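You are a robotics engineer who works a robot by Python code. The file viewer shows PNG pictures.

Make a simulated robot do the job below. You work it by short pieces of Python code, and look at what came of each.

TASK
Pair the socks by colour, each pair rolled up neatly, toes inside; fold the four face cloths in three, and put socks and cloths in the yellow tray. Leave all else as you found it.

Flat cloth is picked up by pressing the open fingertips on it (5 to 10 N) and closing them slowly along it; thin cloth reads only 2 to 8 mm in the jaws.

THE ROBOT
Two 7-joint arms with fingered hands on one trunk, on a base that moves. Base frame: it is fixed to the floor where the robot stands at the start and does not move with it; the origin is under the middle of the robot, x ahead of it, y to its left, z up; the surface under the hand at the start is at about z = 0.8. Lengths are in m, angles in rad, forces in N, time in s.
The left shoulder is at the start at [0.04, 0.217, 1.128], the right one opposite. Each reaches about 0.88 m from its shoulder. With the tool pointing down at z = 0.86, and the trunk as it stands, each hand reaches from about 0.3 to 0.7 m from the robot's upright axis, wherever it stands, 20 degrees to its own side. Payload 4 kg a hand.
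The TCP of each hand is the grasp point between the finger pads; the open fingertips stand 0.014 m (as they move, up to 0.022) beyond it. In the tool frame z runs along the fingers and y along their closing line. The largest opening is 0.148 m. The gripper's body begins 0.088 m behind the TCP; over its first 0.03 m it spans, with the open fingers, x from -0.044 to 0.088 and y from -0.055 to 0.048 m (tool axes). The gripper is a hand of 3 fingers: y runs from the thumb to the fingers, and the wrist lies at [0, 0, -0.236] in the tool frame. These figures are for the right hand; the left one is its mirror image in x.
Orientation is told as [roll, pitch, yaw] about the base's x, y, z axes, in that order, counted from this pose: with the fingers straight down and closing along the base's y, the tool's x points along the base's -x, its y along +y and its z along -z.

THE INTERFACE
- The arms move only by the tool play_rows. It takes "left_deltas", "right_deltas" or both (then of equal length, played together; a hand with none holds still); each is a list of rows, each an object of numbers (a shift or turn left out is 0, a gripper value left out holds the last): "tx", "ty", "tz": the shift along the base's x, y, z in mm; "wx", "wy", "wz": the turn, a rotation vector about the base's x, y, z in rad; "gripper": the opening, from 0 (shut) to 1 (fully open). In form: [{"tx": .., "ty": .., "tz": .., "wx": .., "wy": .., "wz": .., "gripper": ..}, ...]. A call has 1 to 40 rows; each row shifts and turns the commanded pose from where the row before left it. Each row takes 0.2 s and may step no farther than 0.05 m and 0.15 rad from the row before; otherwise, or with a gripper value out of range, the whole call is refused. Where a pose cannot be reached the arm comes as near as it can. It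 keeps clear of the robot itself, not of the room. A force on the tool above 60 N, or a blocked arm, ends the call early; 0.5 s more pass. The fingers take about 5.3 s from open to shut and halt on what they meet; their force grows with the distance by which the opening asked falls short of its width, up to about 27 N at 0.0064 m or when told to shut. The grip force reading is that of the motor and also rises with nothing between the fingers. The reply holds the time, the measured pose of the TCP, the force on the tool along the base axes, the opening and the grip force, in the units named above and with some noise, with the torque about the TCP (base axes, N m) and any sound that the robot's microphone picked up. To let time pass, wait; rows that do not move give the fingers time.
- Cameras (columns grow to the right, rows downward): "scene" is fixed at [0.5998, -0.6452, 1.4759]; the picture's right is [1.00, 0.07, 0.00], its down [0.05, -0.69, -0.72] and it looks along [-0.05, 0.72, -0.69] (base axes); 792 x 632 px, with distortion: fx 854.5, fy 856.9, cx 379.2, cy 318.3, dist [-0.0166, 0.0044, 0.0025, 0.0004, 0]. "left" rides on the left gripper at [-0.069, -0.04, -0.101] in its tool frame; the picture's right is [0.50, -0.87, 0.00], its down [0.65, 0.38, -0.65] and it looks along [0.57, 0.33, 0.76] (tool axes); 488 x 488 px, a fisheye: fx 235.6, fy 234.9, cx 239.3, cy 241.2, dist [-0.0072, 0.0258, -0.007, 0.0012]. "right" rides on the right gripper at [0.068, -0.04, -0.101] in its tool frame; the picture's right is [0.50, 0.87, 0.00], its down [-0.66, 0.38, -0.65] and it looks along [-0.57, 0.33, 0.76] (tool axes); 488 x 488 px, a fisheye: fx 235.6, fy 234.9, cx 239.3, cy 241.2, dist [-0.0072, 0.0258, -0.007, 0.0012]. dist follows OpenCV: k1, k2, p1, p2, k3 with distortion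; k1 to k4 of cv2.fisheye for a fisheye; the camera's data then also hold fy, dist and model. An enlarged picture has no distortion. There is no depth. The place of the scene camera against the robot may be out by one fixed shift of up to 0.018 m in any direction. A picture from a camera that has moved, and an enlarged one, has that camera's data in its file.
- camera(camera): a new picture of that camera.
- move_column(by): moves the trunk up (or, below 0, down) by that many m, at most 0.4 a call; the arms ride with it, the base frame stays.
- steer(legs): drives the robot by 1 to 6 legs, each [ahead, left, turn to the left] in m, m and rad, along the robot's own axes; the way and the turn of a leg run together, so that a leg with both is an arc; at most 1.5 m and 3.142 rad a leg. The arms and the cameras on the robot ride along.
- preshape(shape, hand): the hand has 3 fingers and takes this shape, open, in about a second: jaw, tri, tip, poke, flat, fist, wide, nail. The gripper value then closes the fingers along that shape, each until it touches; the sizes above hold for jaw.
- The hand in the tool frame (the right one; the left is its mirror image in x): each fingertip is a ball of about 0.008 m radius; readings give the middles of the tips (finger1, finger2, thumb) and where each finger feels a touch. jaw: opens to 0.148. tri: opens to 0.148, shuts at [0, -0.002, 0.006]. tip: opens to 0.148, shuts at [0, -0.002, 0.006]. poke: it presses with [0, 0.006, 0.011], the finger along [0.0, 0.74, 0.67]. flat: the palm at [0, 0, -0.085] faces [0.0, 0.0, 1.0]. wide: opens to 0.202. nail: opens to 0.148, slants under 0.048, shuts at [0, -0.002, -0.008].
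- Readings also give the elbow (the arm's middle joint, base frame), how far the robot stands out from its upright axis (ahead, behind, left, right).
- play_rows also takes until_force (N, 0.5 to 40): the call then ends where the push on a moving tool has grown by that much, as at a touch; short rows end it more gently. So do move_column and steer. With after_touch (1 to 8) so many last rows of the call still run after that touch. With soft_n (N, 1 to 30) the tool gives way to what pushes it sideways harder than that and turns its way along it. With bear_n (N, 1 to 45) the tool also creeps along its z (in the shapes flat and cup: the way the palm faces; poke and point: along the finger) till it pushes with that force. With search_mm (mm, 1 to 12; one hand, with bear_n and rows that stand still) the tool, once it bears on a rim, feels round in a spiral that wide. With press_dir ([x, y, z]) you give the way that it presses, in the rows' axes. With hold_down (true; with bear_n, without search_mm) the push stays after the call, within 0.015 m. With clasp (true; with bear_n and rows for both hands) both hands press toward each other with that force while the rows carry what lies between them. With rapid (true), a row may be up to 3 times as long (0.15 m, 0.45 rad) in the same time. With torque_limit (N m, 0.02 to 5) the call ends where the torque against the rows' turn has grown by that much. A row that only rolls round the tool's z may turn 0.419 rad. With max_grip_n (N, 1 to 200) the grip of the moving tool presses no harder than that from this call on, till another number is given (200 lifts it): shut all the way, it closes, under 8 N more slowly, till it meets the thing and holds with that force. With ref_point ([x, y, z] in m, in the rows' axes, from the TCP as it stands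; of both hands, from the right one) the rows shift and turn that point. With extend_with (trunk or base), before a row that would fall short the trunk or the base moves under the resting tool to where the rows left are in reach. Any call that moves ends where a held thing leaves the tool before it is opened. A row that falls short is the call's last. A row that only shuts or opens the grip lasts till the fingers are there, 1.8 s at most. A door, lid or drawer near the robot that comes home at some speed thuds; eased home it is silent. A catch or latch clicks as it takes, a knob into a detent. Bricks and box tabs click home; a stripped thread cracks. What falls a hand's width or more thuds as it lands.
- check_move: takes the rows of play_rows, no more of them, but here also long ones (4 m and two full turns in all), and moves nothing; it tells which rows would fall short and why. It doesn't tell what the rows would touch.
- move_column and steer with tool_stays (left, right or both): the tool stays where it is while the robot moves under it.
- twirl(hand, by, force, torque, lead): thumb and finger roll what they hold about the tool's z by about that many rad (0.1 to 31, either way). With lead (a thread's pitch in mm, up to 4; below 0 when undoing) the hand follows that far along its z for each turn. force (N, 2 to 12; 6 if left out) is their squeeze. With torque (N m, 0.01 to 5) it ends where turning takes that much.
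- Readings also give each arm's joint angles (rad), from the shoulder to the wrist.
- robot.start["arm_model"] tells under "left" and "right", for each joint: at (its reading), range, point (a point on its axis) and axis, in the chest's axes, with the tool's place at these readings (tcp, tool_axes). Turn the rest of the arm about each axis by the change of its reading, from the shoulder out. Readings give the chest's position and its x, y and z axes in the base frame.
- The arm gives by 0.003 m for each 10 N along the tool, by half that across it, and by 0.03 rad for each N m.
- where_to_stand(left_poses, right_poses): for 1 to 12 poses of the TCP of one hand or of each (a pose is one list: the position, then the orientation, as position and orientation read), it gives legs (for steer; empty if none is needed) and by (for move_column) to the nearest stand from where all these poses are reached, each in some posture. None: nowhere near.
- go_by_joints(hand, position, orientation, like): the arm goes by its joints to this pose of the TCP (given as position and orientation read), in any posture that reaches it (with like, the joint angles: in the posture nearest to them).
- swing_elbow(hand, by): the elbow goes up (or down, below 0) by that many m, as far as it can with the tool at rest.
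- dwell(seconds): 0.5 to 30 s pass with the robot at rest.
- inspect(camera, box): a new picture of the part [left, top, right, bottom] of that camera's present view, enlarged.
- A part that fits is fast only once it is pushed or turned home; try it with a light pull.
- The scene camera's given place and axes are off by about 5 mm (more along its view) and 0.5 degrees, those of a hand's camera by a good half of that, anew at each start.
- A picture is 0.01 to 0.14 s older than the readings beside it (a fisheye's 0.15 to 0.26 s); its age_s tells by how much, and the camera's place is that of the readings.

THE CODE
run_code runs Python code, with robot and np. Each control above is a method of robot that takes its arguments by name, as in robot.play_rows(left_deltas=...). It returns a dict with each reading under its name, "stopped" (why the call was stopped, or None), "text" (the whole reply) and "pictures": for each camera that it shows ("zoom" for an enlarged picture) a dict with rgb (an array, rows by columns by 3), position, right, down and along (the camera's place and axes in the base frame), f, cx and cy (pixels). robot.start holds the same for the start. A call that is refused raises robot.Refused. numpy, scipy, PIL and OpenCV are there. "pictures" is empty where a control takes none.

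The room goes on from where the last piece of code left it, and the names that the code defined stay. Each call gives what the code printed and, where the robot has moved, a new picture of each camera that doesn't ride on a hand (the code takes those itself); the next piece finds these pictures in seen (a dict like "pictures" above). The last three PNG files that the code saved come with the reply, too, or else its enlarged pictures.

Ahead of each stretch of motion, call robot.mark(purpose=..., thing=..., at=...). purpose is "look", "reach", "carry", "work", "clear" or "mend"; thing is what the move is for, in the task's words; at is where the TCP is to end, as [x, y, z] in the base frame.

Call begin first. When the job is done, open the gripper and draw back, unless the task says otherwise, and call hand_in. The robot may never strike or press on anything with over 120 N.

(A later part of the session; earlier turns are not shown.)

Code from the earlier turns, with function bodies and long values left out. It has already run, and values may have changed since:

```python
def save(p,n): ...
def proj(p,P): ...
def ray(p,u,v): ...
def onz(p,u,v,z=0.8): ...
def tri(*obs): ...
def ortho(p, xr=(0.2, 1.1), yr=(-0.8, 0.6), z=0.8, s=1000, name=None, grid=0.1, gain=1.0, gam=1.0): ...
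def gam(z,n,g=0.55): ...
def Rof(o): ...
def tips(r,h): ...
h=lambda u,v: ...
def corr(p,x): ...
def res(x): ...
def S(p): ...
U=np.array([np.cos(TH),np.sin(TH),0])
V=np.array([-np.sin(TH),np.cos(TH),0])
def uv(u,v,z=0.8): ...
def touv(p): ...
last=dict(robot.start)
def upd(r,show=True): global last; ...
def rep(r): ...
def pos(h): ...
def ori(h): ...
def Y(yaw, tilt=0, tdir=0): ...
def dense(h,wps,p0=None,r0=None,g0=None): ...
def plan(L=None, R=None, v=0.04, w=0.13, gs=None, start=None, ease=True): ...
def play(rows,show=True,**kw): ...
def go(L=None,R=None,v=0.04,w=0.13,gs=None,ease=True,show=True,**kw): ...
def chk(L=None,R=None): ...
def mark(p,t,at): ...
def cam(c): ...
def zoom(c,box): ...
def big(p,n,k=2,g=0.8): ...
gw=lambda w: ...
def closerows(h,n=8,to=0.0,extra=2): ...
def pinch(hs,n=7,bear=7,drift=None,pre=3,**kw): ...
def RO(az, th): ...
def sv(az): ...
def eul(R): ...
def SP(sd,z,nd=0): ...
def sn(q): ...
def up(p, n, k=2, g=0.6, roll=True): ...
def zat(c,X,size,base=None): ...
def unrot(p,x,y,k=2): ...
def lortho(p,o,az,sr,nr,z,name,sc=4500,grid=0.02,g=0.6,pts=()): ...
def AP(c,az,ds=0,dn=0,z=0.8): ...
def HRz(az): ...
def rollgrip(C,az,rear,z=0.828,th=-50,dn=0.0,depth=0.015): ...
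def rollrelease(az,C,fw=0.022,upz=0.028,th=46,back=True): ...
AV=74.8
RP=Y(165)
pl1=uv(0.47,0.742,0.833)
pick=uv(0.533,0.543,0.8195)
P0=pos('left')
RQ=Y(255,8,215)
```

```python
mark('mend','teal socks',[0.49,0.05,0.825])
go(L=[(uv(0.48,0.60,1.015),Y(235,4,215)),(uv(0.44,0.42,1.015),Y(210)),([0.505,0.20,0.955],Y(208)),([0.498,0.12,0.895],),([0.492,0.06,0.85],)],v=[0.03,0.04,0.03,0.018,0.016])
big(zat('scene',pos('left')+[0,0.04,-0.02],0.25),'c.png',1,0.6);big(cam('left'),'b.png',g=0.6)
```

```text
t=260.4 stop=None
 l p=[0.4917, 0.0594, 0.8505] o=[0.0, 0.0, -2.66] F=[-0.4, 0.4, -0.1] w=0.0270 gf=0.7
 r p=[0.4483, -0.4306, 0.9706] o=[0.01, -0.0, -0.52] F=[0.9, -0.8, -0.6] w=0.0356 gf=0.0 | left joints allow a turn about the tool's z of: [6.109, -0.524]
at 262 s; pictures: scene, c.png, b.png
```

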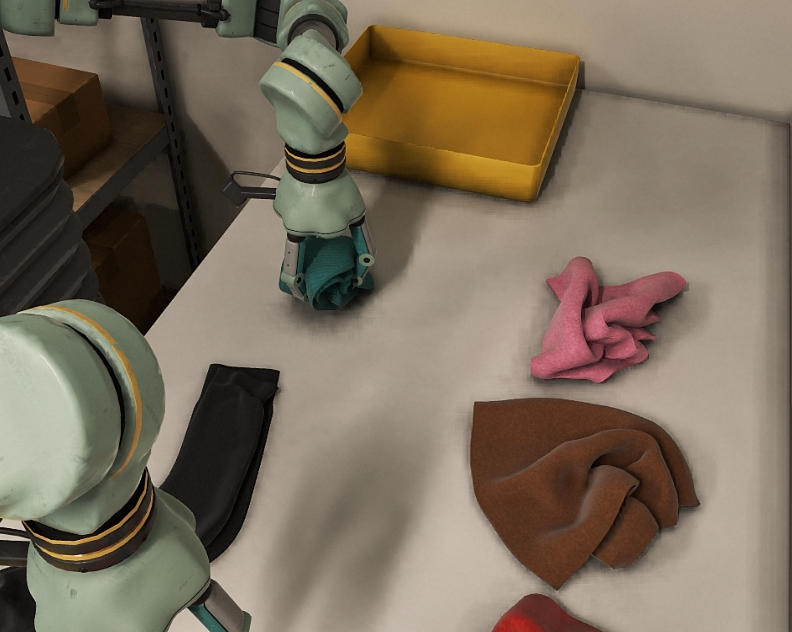

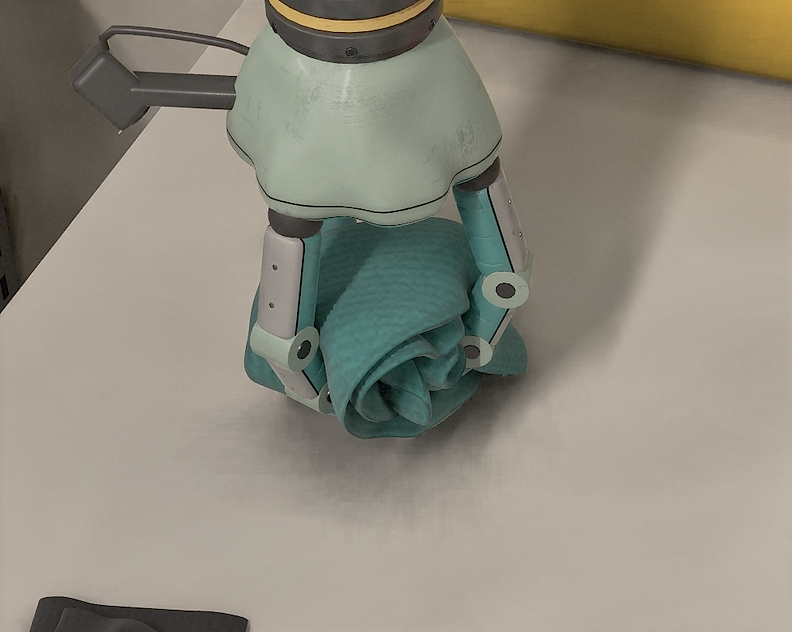

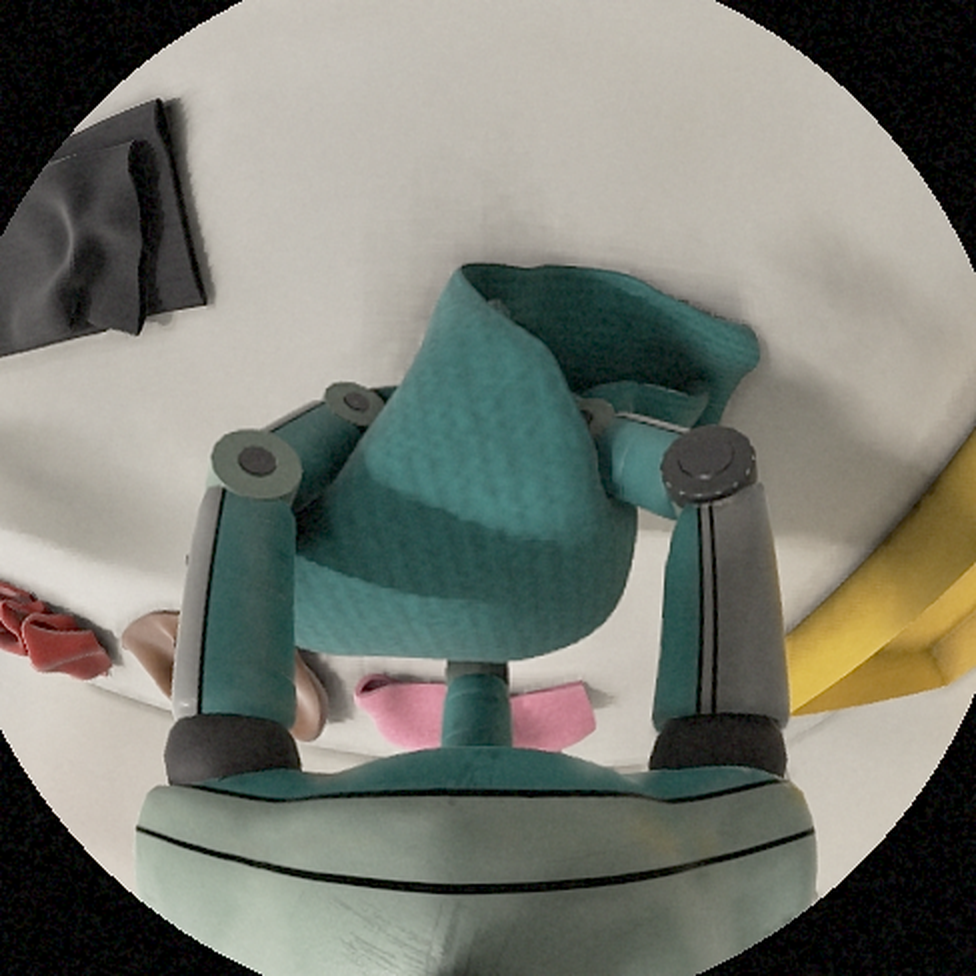

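```python
mark('mend','teal socks',[0.49,0.015,0.822])
go(L=[([0.490,0.02,0.830],Y(226)),([0.490,0.008,0.820],Y(228))],v=0.012,show=False)
go(L=[([0.490,0.008,0.819],None,gw(0.10))],gs=0.04,ease=False,show=False)
go(L=[([0.490,0.008,0.87],),([0.49,0.02,0.92],Y(185),gw(0.06))],v=0.02)
C=np.array([0.49,0.01,0.8])
zs=zat('scene',C+[0,0.04,0.02],0.25);big(zs,'c.png',1,0.6)
zl=zat('left',C+[0,0.04,0.02],0.26);lortho(zl,C,90,(-0.1,0.16),(-0.11,0.11),0.82,'a.png',sc=3500)
```

```text
t=270.8 stop=None
 l p=[0.49, 0.0196, 0.9204] o=[0.0, -0.01, -3.05] F=[-0.2, -0.7, 0.0] w=0.0594 gf=0.1
 r p=[0.4483, -0.4307, 0.9706] o=[0.01, -0.0, -0.52] F=[1.0, -0.7, -0.5] w=0.0356 gf=0.1 | left joints allow a turn about the tool's z of: [5.585, -0.873]
at 271 s; pictures: scene, c.png, a.png
```

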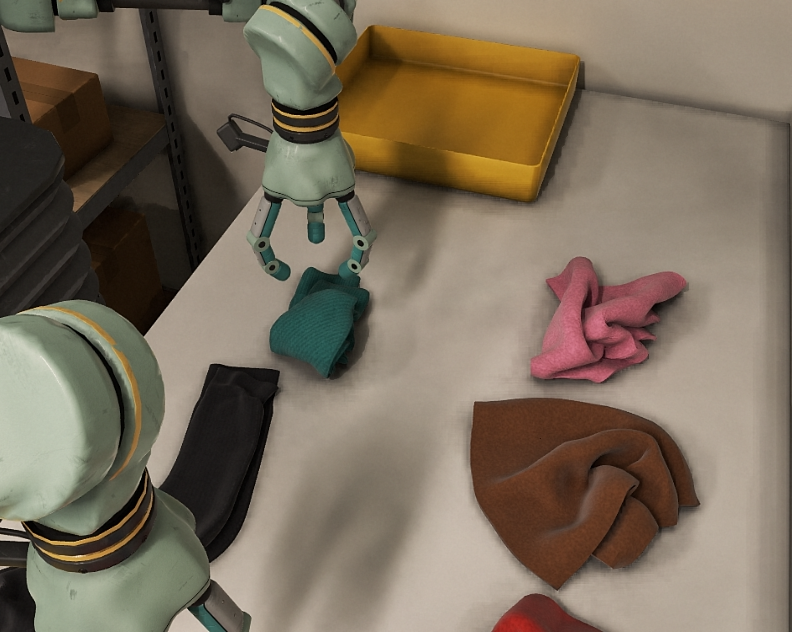

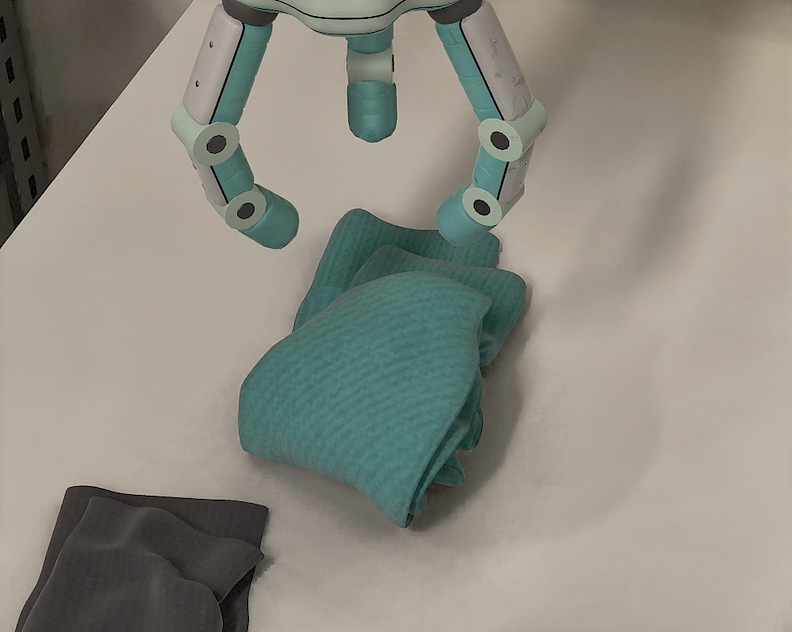

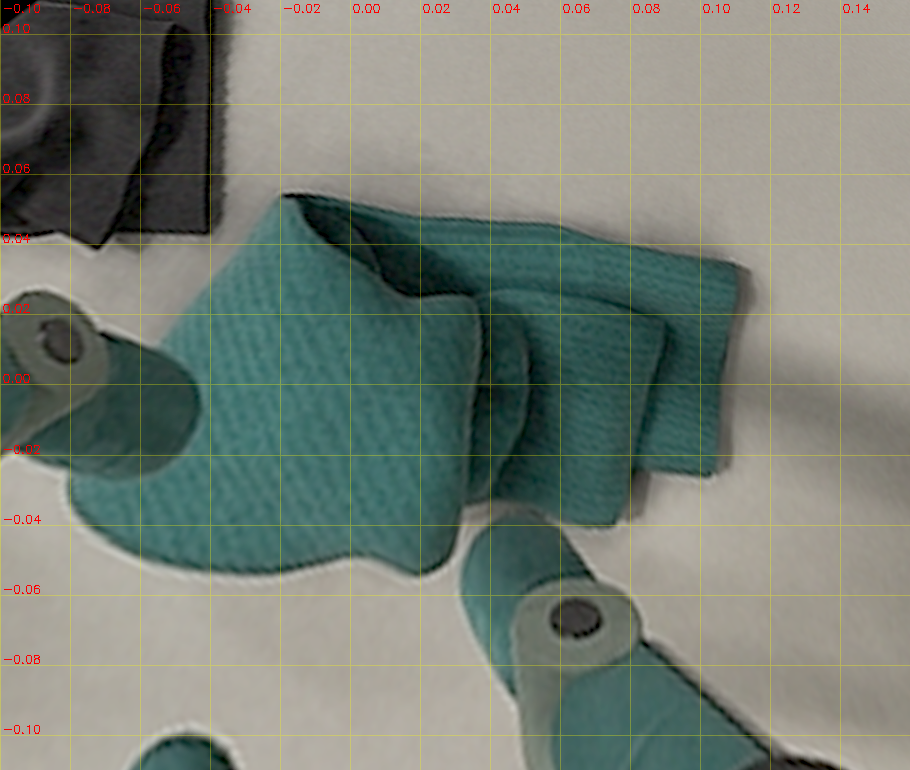

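```python
az=82;C=AP(np.array([0.49,0.01,0.8]),90,0.0,-0.010)
mark('mend','teal socks',AP(C,az,-0.002,0,0.82))
go(L=[(AP(C,az,-0.035,0,0.885),RO(az,-30),gw(0.056)),(AP(C,az,-0.026,0,0.85),RO(az,-40)),(AP(C,az,-0.017,0,0.827),)],v=[0.02,0.012,0.01],show=False)
go(L=[(AP(C,az,-0.002,0,0.821),None,0.0)],v=0.003,gs=0.04,ease=False)
print(last['left_fingertips'])
up(zat('left',pos('left'),0.16),'a.png')
mark('mend','teal socks',AP(C,az,0.06,0,0.84))
go(L=[(AP(C,az,0.004,0,0.845),RO(az,-5)),(AP(C,az,0.028,0,0.853),RO(az,30)),(AP(C,az,0.055,0,0.843),RO(az,56))],v=0.011,w=0.13)
big(zat('scene',AP(C,az,0.02,0,0.825),0.22),'b.png',1,0.6);up(zat('left',AP(C,az,0.04,0,0.825),0.2),'c.png')
```

```text
t=276.6 stop=None
 l p=[0.4999, 0.0071, 0.8219] o=[-0.7, 0.0, 3.0] F=[-0.9, -6.7, 6.5] w=0.0185 gf=27.5
 r p=[0.4477, -0.4316, 0.9705] o=[0.01, -0.0, -0.52] F=[0.8, -0.3, -0.5] w=0.0356 gf=0.1 | left joints allow a turn about the tool's z of: [5.411, -1.047]
[[-0.0101, 0.0046, 0.0024], [0.0098, 0.0051, 0.0022], [0.0, -0.0114, 0.0038]]
t=280.8 stop=None
 l p=[0.509, 0.0683, 0.8399] o=[0.98, 0.0, 3.0] F=[0.8, 0.6, 1.3] w=0.0176 gf=26.9
 r p=[0.4484, -0.43, 0.9708] o=[0.01, -0.0, -0.52] F=[0.6, -0.7, -0.6] w=0.0356 gf=0.1 | left joints allow a turn about the tool's z of: [4.538, -1.396]
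at 284 s; pictures: scene, a.png, b.png, c.png
```

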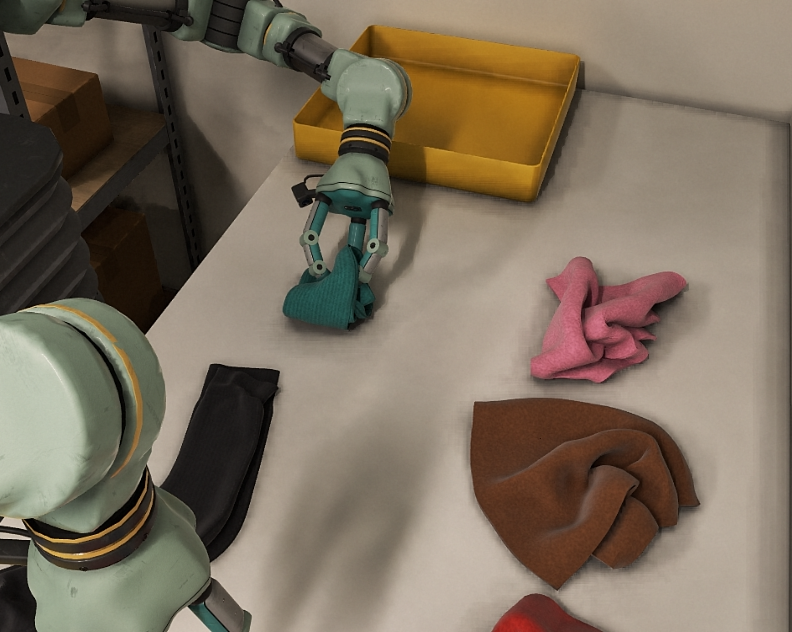

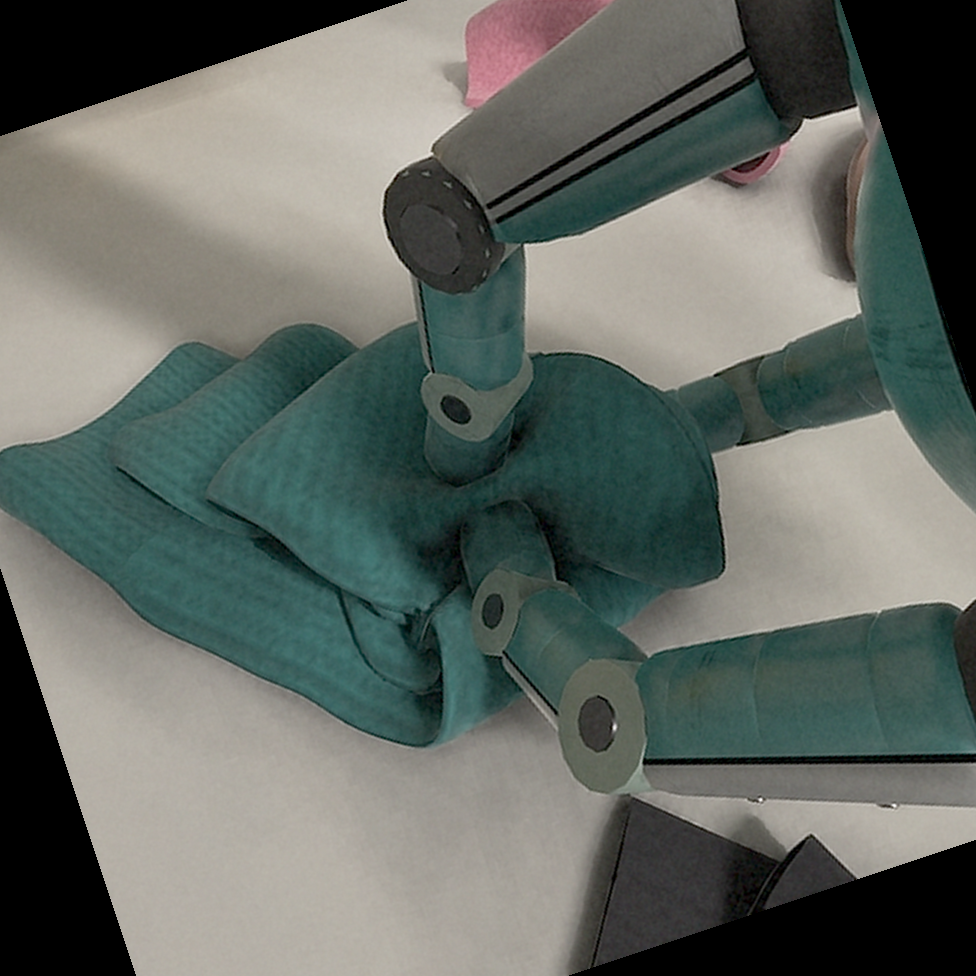

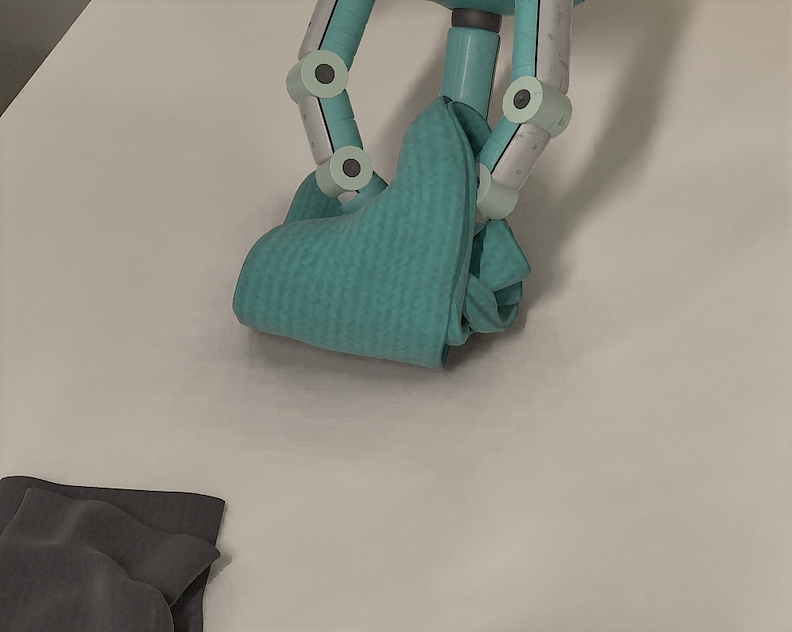

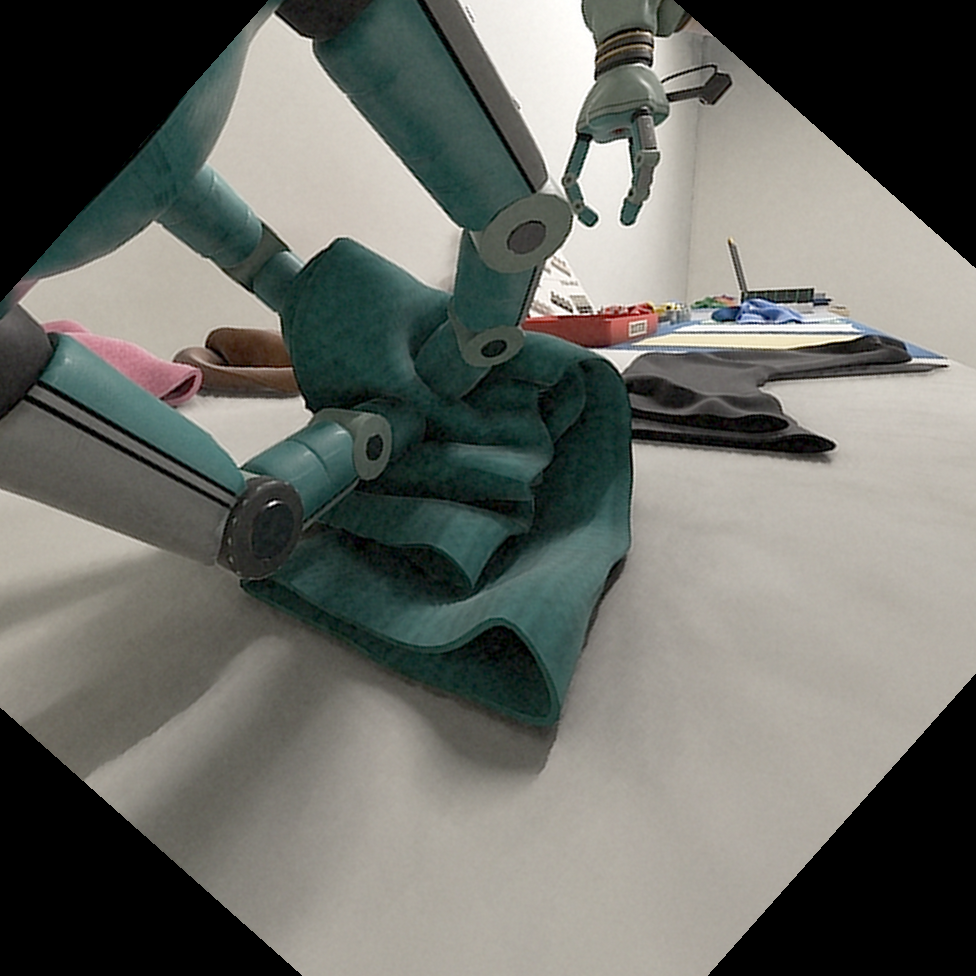

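```python
mark('mend','teal socks',AP(C,az,0.075,0,0.835))
go(L=[(AP(C,az,0.074,0.002,0.835),)],v=0.007,ease=False,show=False)
C5=AP(C,az,0.04,0)
P0=pos('left')
go(L=[(P0+0.004*sv(az)+[0,0,0.009],None,gw(0.028))],v=0.004,gs=0.05,ease=False,show=False)
go(L=[(P0+0.04*sv(az)+[0,0,0.03],RO(az,52)),(AP(C5,az,0.03,0.0,0.92),RO(az,10),gw(0.04)),(AP(C5,az,-0.01,0.0,0.915),RO(az,-12))],v=0.02)
zs=zat('scene',C5+[0,0.0,0.02],0.22);big(zs,'c.png',1,0.6)
zl=zat('left',C5+[0,0.0,0.02],0.24);lortho(zl,C5,az,(-0.1,0.14),(-0.11,0.11),0.825,'a.png',sc=3500)
```

```text
t=291.0 stop=None
 l p=[0.5037, 0.0389, 0.9152] o=[-0.21, 0.0, 3.0] F=[0.2, -0.6, -0.6] w=0.0384 gf=0.1
 r p=[0.4481, -0.4304, 0.9708] o=[0.01, -0.0, -0.52] F=[0.5, -0.7, -0.3] w=0.0356 gf=0.1 | left joints allow a turn about the tool's z of: [5.411, -1.222]
at 291 s; pictures: scene, c.png, a.png
```

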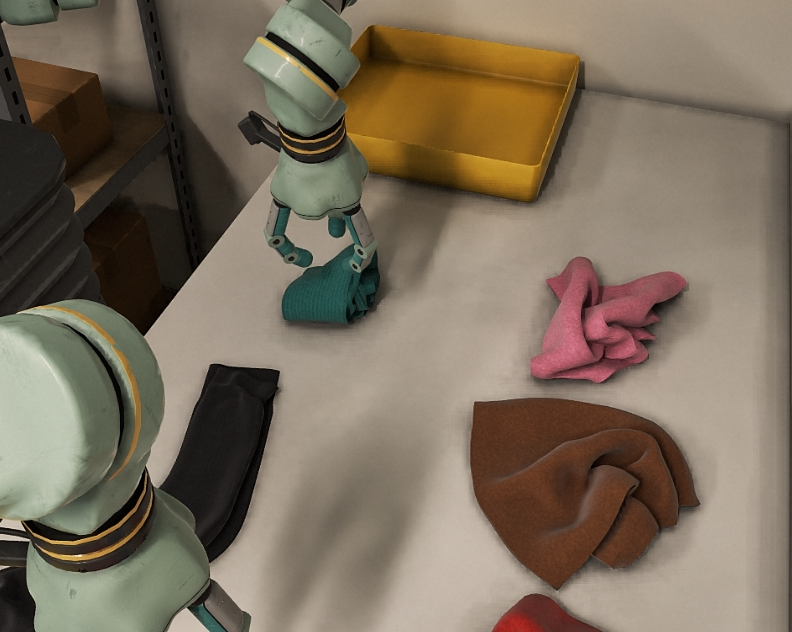

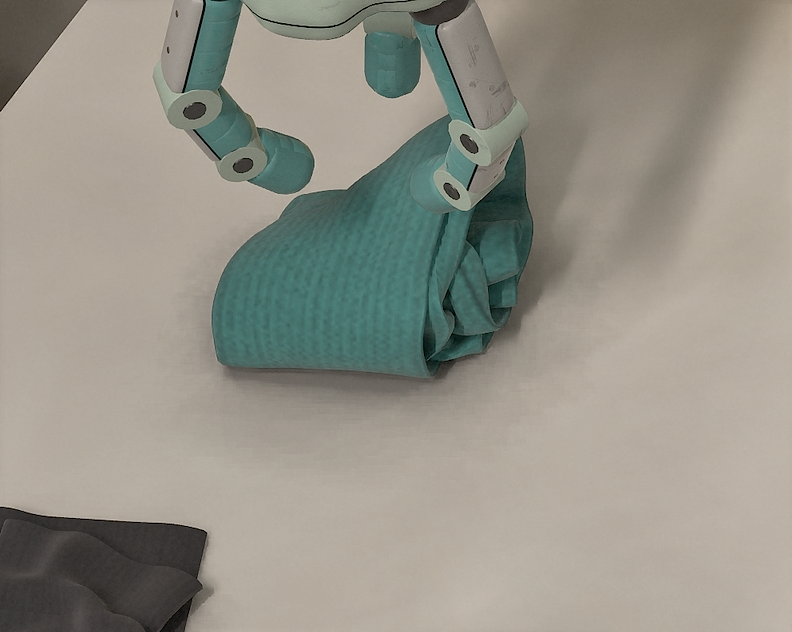

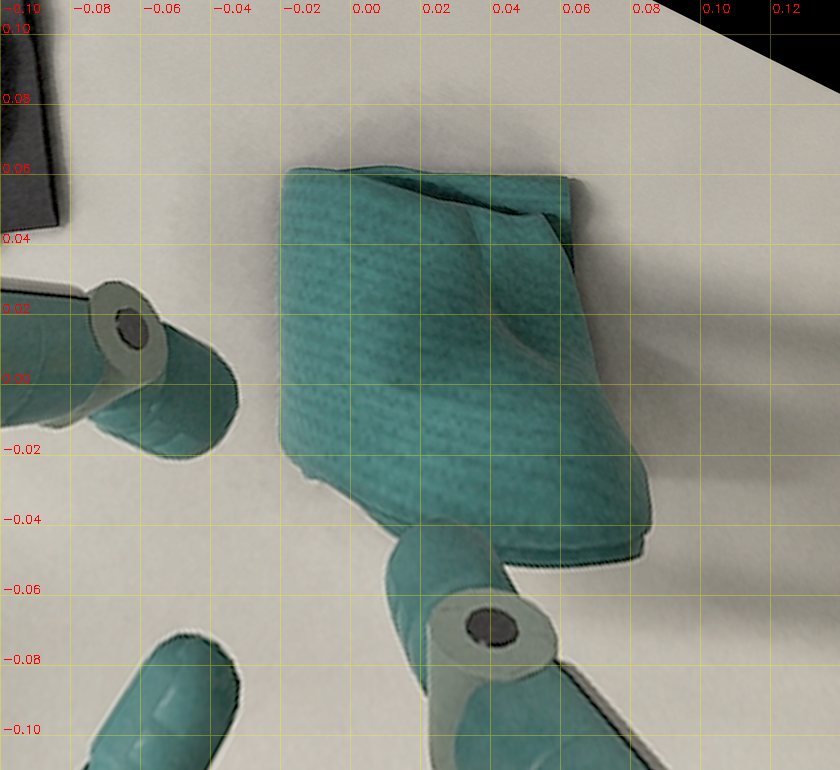

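```python
az=82;C=AP(C5,az,0.02,0.016)
rollgrip(C,az,-0.040,z=0.828,th=-48,dn=0.0,depth=0.017)
mark('mend','teal socks',AP(C,az,0.105,-0.015,0.838))
go(L=[(AP(C,az,0.0,-0.003,0.858),RO(az,-12)),(AP(C,az,0.042,-0.009,0.876),RO(az,26)),(AP(C,az,0.088,-0.014,0.864),RO(az,50)),(AP(C,az,0.112,-0.016,0.836),RO(az,56))],v=0.014,w=0.13)
C6=AP(C,az,0.078,-0.016)
big(zat('scene',AP(C6,85,0,0,0.825),0.22),'b.png',1,0.6);up(zat('left',AP(C6,az,0,0,0.825),0.2),'c.png')
```

```text
t=295.6 stop=None
 l p=[0.4888, 0.0484, 0.8246] o=[-0.84, -0.0, 3.0] F=[-0.1, -3.6, -1.7] w=0.0227 gf=27.3
 r p=[0.448, -0.4313, 0.9705] o=[0.01, -0.0, -0.52] F=[0.2, -0.2, -0.7] w=0.0356 gf=0.0 | left joints allow a turn about the tool's z of: [5.411, -1.047]
t=300.8 stop=None
 l p=[0.5237, 0.1817, 0.8355] o=[0.98, 0.0, 3.0] F=[0.6, 1.2, 1.4] w=0.0190 gf=26.8
 r p=[0.4484, -0.4296, 0.9709] o=[0.01, -0.0, -0.52] F=[0.1, -0.8, -0.9] w=0.0356 gf=0.1 | left joints allow a turn about the tool's z of: [4.189, -1.745]
at 301 s; pictures: scene, b.png, c.png
```

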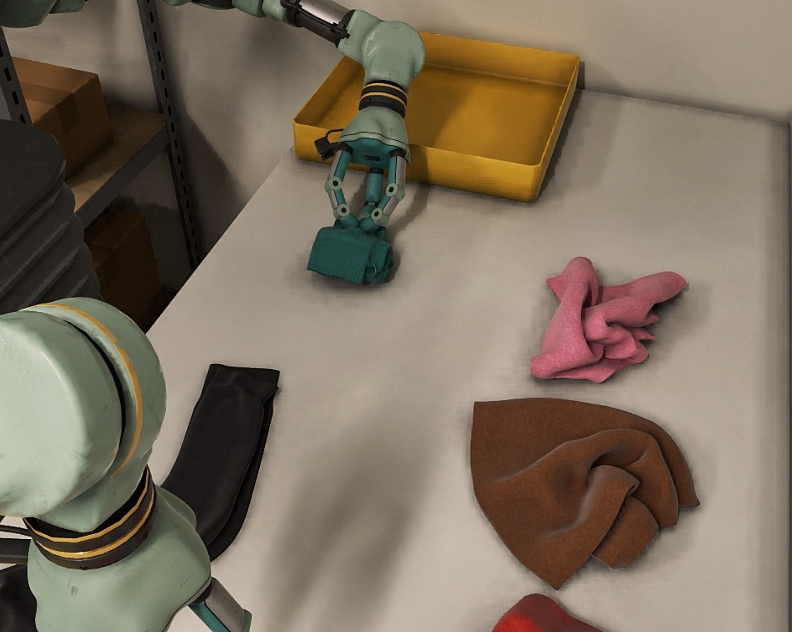

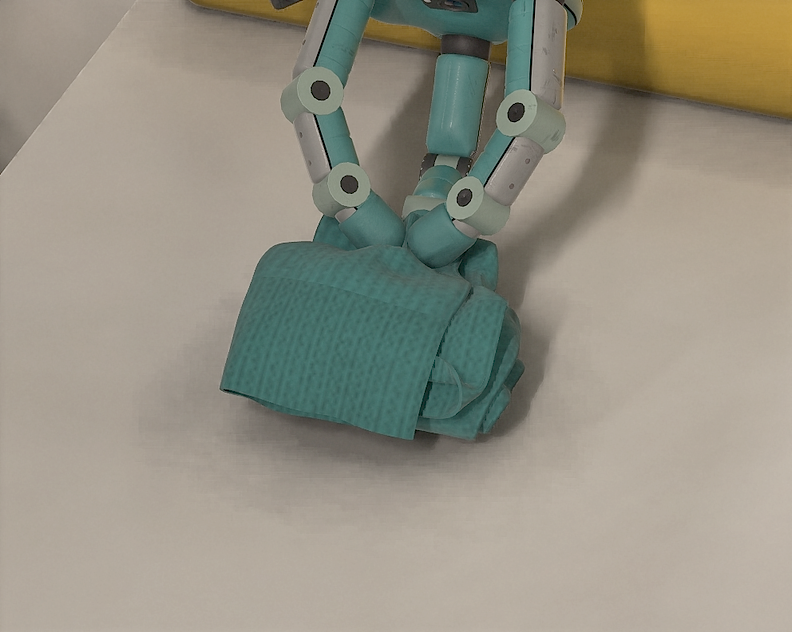

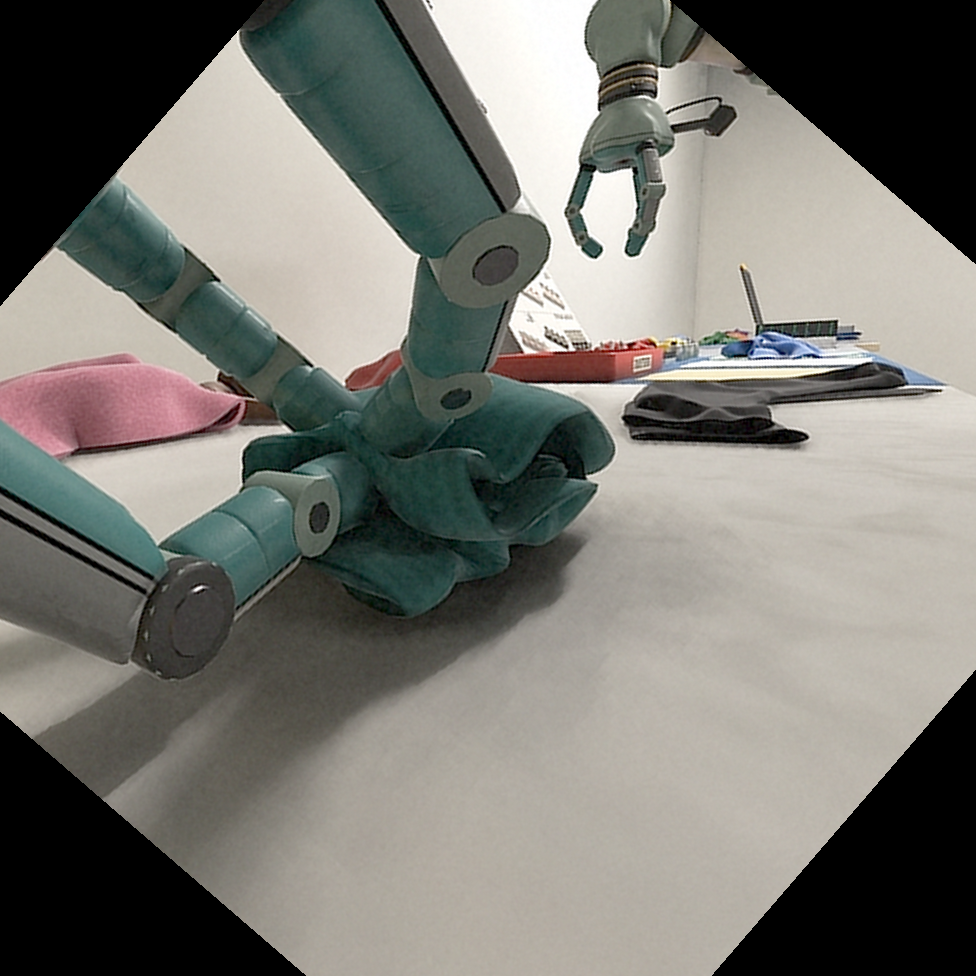

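```python
mark('mend','teal socks',AP(C,az,-0.03,0,0.826))
go(L=[(AP(C,az,0.088,-0.014,0.864),RO(az,48)),(AP(C,az,0.042,-0.009,0.876),RO(az,22)),(AP(C,az,-0.005,-0.003,0.858),RO(az,-12)),(AP(C,az,-0.03,0,0.829),RO(az,-35))],v=0.015,w=0.13,show=False)
P0=pos('left')
go(L=[(P0+[0,0,0.002],None,gw(0.022))],v=0.004,gs=0.05,ease=False,show=False)
go(L=[(P0-0.02*sv(az)+[0,0,0.03],RO(az,-28)),(AP(C,az,0.0,0.0,0.915),RO(az,0),gw(0.04)),(AP(C,az,0.04,-0.005,0.91),RO(az,22))],v=0.02)
zs=zat('scene',C+[0,0.0,0.02],0.22);big(zs,'c.png',1,0.6)
zl=zat('left',C+[0,0.0,0.02],0.24);lortho(zl,C,az,(-0.1,0.14),(-0.11,0.11),0.825,'a.png',sc=3500)
```

```text
t=310.3 stop=None
 l p=[0.5038, 0.1109, 0.9108] o=[0.38, 0.0, 3.0] F=[0.4, -0.2, 0.7] w=0.0393 gf=0.1
 r p=[0.4485, -0.4299, 0.9708] o=[0.01, -0.0, -0.52] F=[0.3, -1.4, 0.5] w=0.0356 gf=0.1 | left joints allow a turn about the tool's z of: [5.061, -1.571]
at 310 s; pictures: scene, c.png, a.png
```

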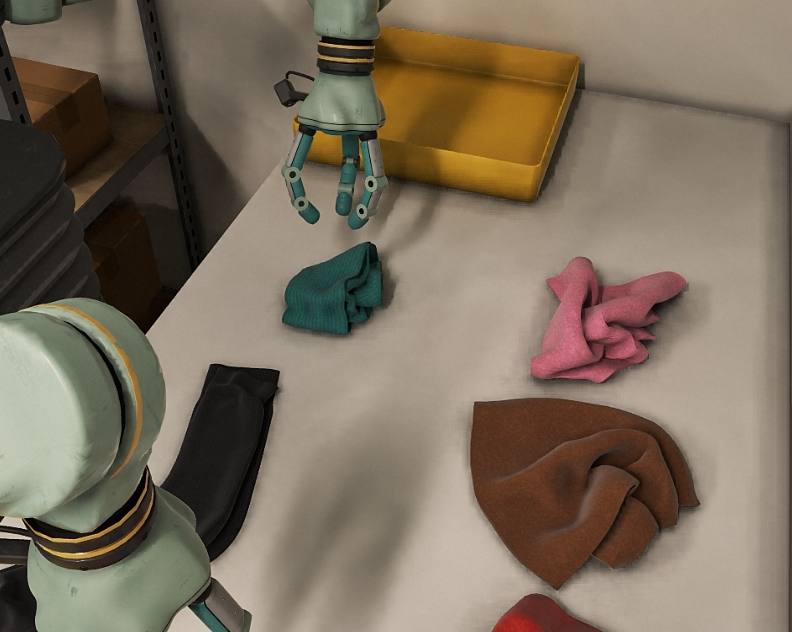

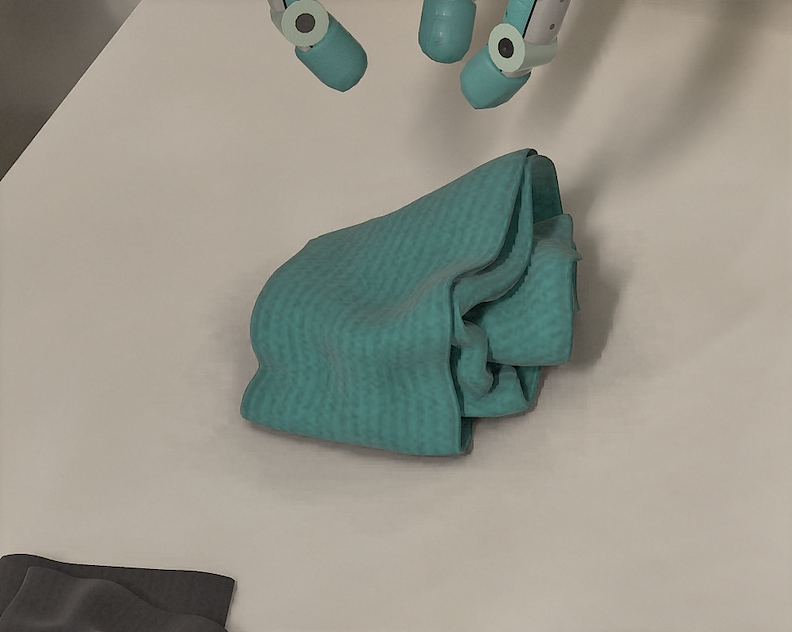

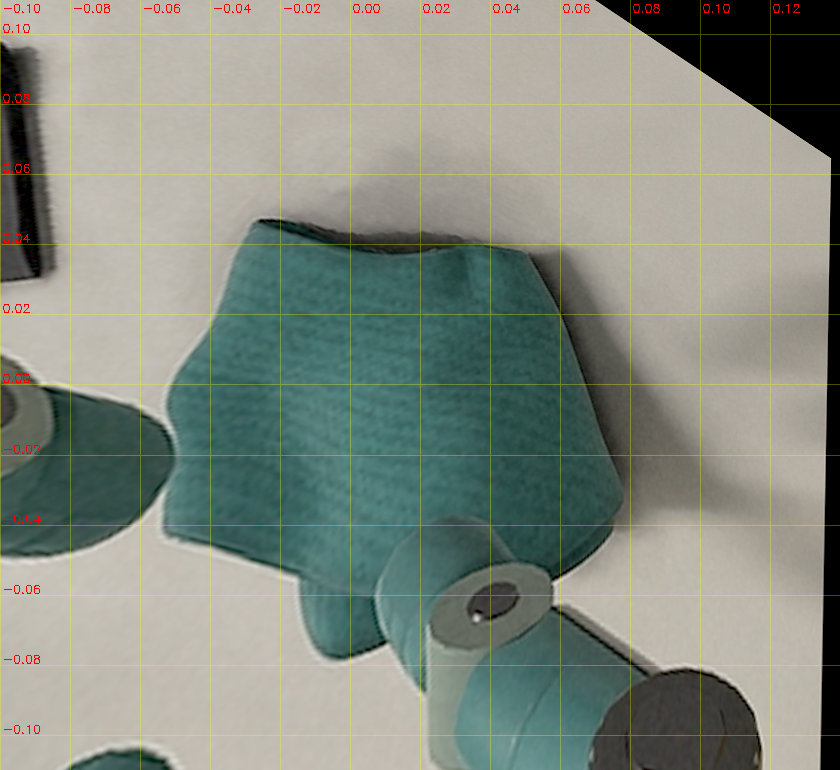

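```python
def frontgrip(C,az,front,z=0.838,th=42,dn=0.0,depth=0.017):
    go(L=[(AP(C,az,front+0.012,dn,z+0.022),RO(az,th-4),gw(0.04)),(AP(C,az,front,dn,z),RO(az,th))],v=0.014,show=False)
    go(L=[(AP(C,az,front-depth,dn,z-0.009),None,0.0)],v=0.003,gs=0.045,ease=False)
mark('mend','teal socks',AP(C,az,0.05,-0.012,0.829))
frontgrip(C,az,0.066,dn=-0.012)
up(zat('left',pos('left'),0.16),'a.png')
mark('mend','teal socks',[0.53,-0.10,0.83])
go(L=[(AP(C,az,0.02,-0.014,0.875),RO(az,20)),(AP(C,az,-0.05,-0.02,0.89),RO(az,-5)),([0.525,-0.04,0.86],RO(az,-25)),([0.53,-0.10,0.828],RO(az,-30))],v=0.016)
big(zat('scene',[0.52,-0.02,0.82],0.3),'b.png',1,0.6);big(cam('left'),'c.png',g=0.6)
```

```text
t=314.3 stop=None
 l p=[0.5109, 0.1189, 0.8301] o=[0.73, -0.0, 3.0] F=[1.0, 2.2, 2.8] w=0.0209 gf=26.2
 r p=[0.4484, -0.4298, 0.9709] o=[0.01, -0.0, -0.52] F=[0.7, -1.1, 0.4] w=0.0356 gf=0.1 | left joints allow a turn about the tool's z of: [4.712, -1.222]
t=318.6 stop=None
 l p=[0.5302, -0.1014, 0.8275] o=[-0.52, 0.0, 3.0] F=[0.0, 0.1, -0.3] w=0.0192 gf=27.0
 r p=[0.4482, -0.4309, 0.9706] o=[0.01, -0.0, -0.52] F=[0.8, -0.8, 0.1] w=0.0356 gf=0.2 | left joints allow a turn about the tool's z of: [5.061, -1.222]
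at 319 s; pictures: scene, a.png, b.png, c.png
```

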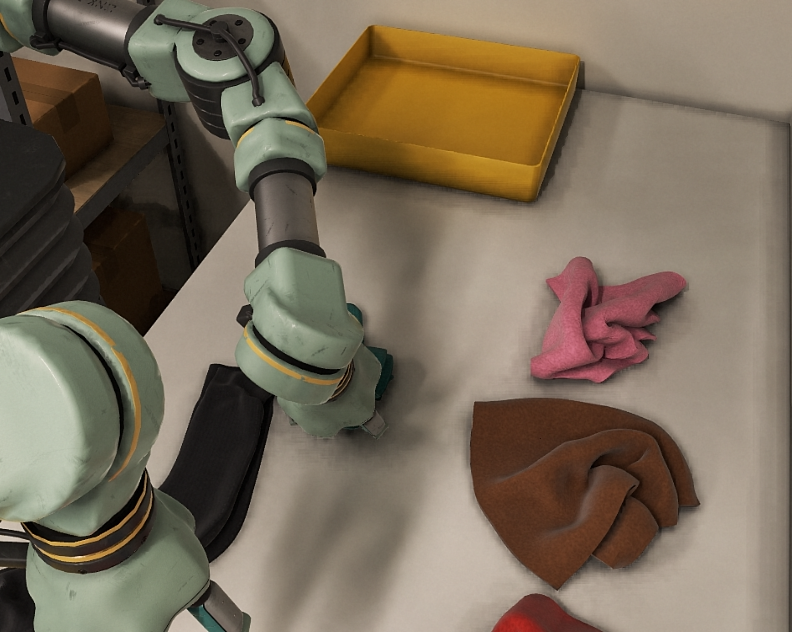

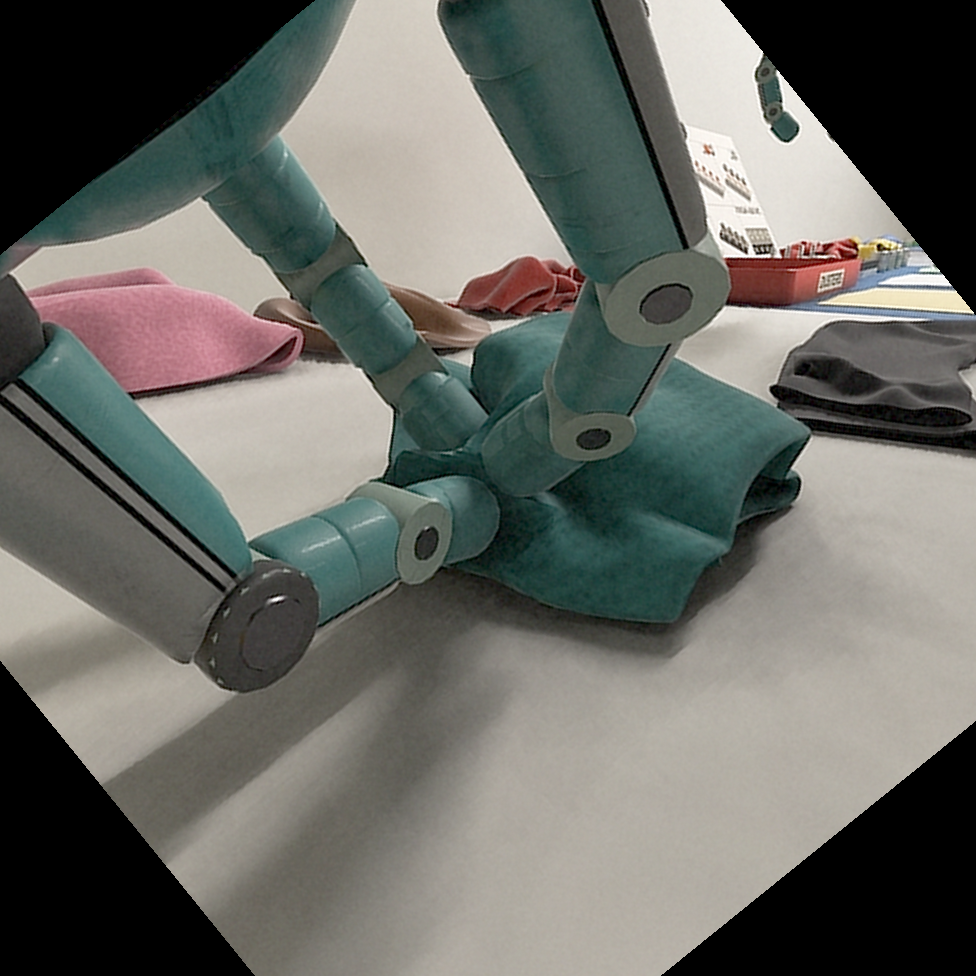

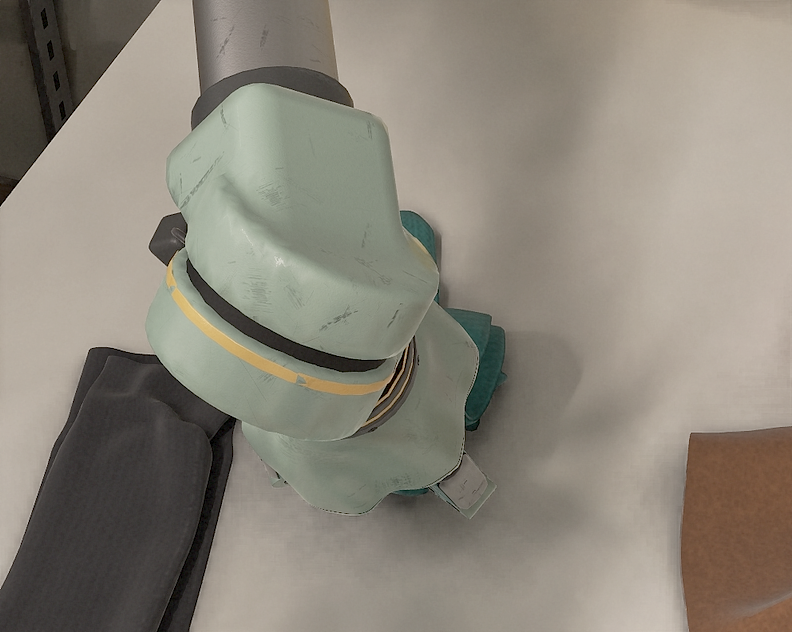

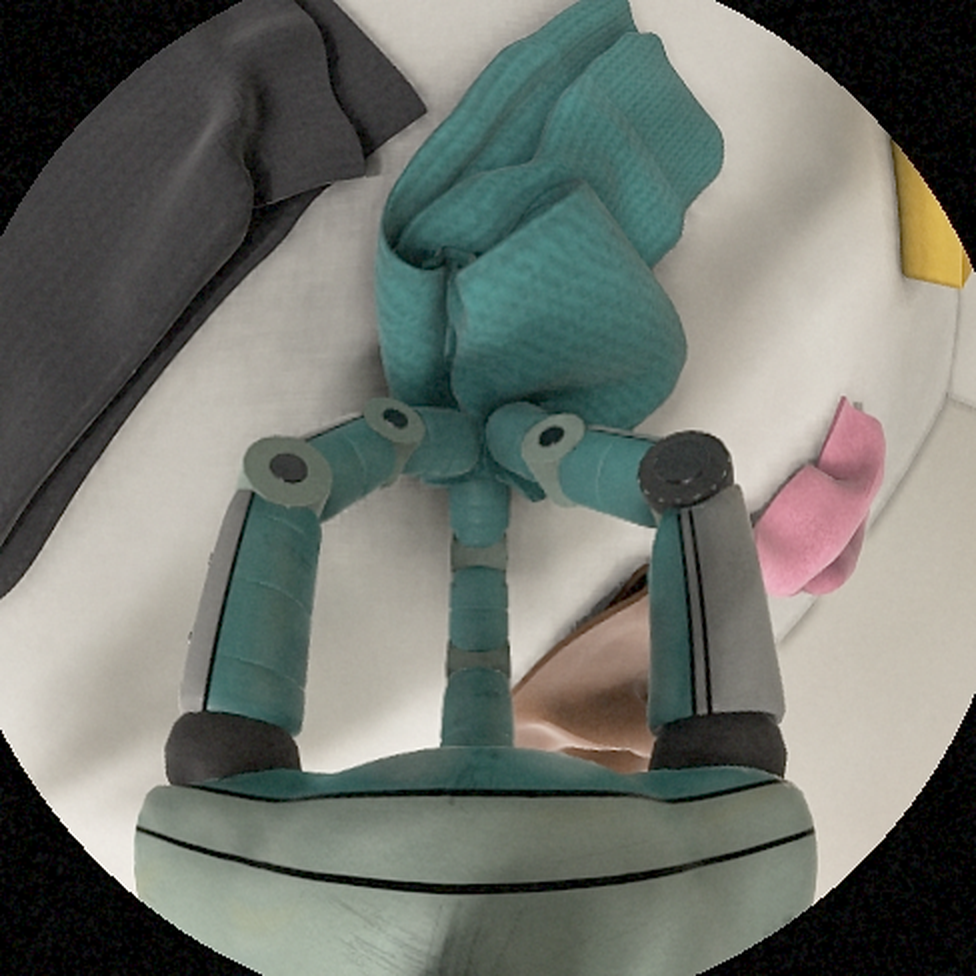

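```python
P0=pos('left');az=88
C=np.array([0.525,-0.04,0.8])
mark('mend','teal socks',AP(C,az,0.04,0,0.91))
go(L=[(P0+[0,0,0.002],None,gw(0.022))],v=0.004,gs=0.05,ease=False,show=False)
go(L=[(P0-0.015*sv(az)+[0,0,0.03],RO(az,-22)),(AP(C,az,0.0,0.0,0.915),RO(az,0),gw(0.04)),(AP(C,az,0.04,-0.005,0.915),RO(az,18))],v=0.02)
zs=zat('scene',C+[0,0.02,0.02],0.22);big(zs,'c.png',1,0.6)
zl=zat('left',C+[0,0.02,0.02],0.28);lortho(zl,C,az,(-0.1,0.16),(-0.11,0.11),0.825,'a.png',sc=3500)
```

```text
t=324.5 stop=None
 l p=[0.5316, 0.0013, 0.915] o=[0.32, 0.0, 3.1] F=[0.1, 0.2, 0.4] w=0.0391 gf=0.1
 r p=[0.4483, -0.4304, 0.9707] o=[0.01, -0.0, -0.52] F=[0.6, -0.8, 0.3] w=0.0356 gf=0.0 | left joints allow a turn about the tool's z of: [5.411, -1.222]
at 325 s; pictures: scene, c.png, a.png
```

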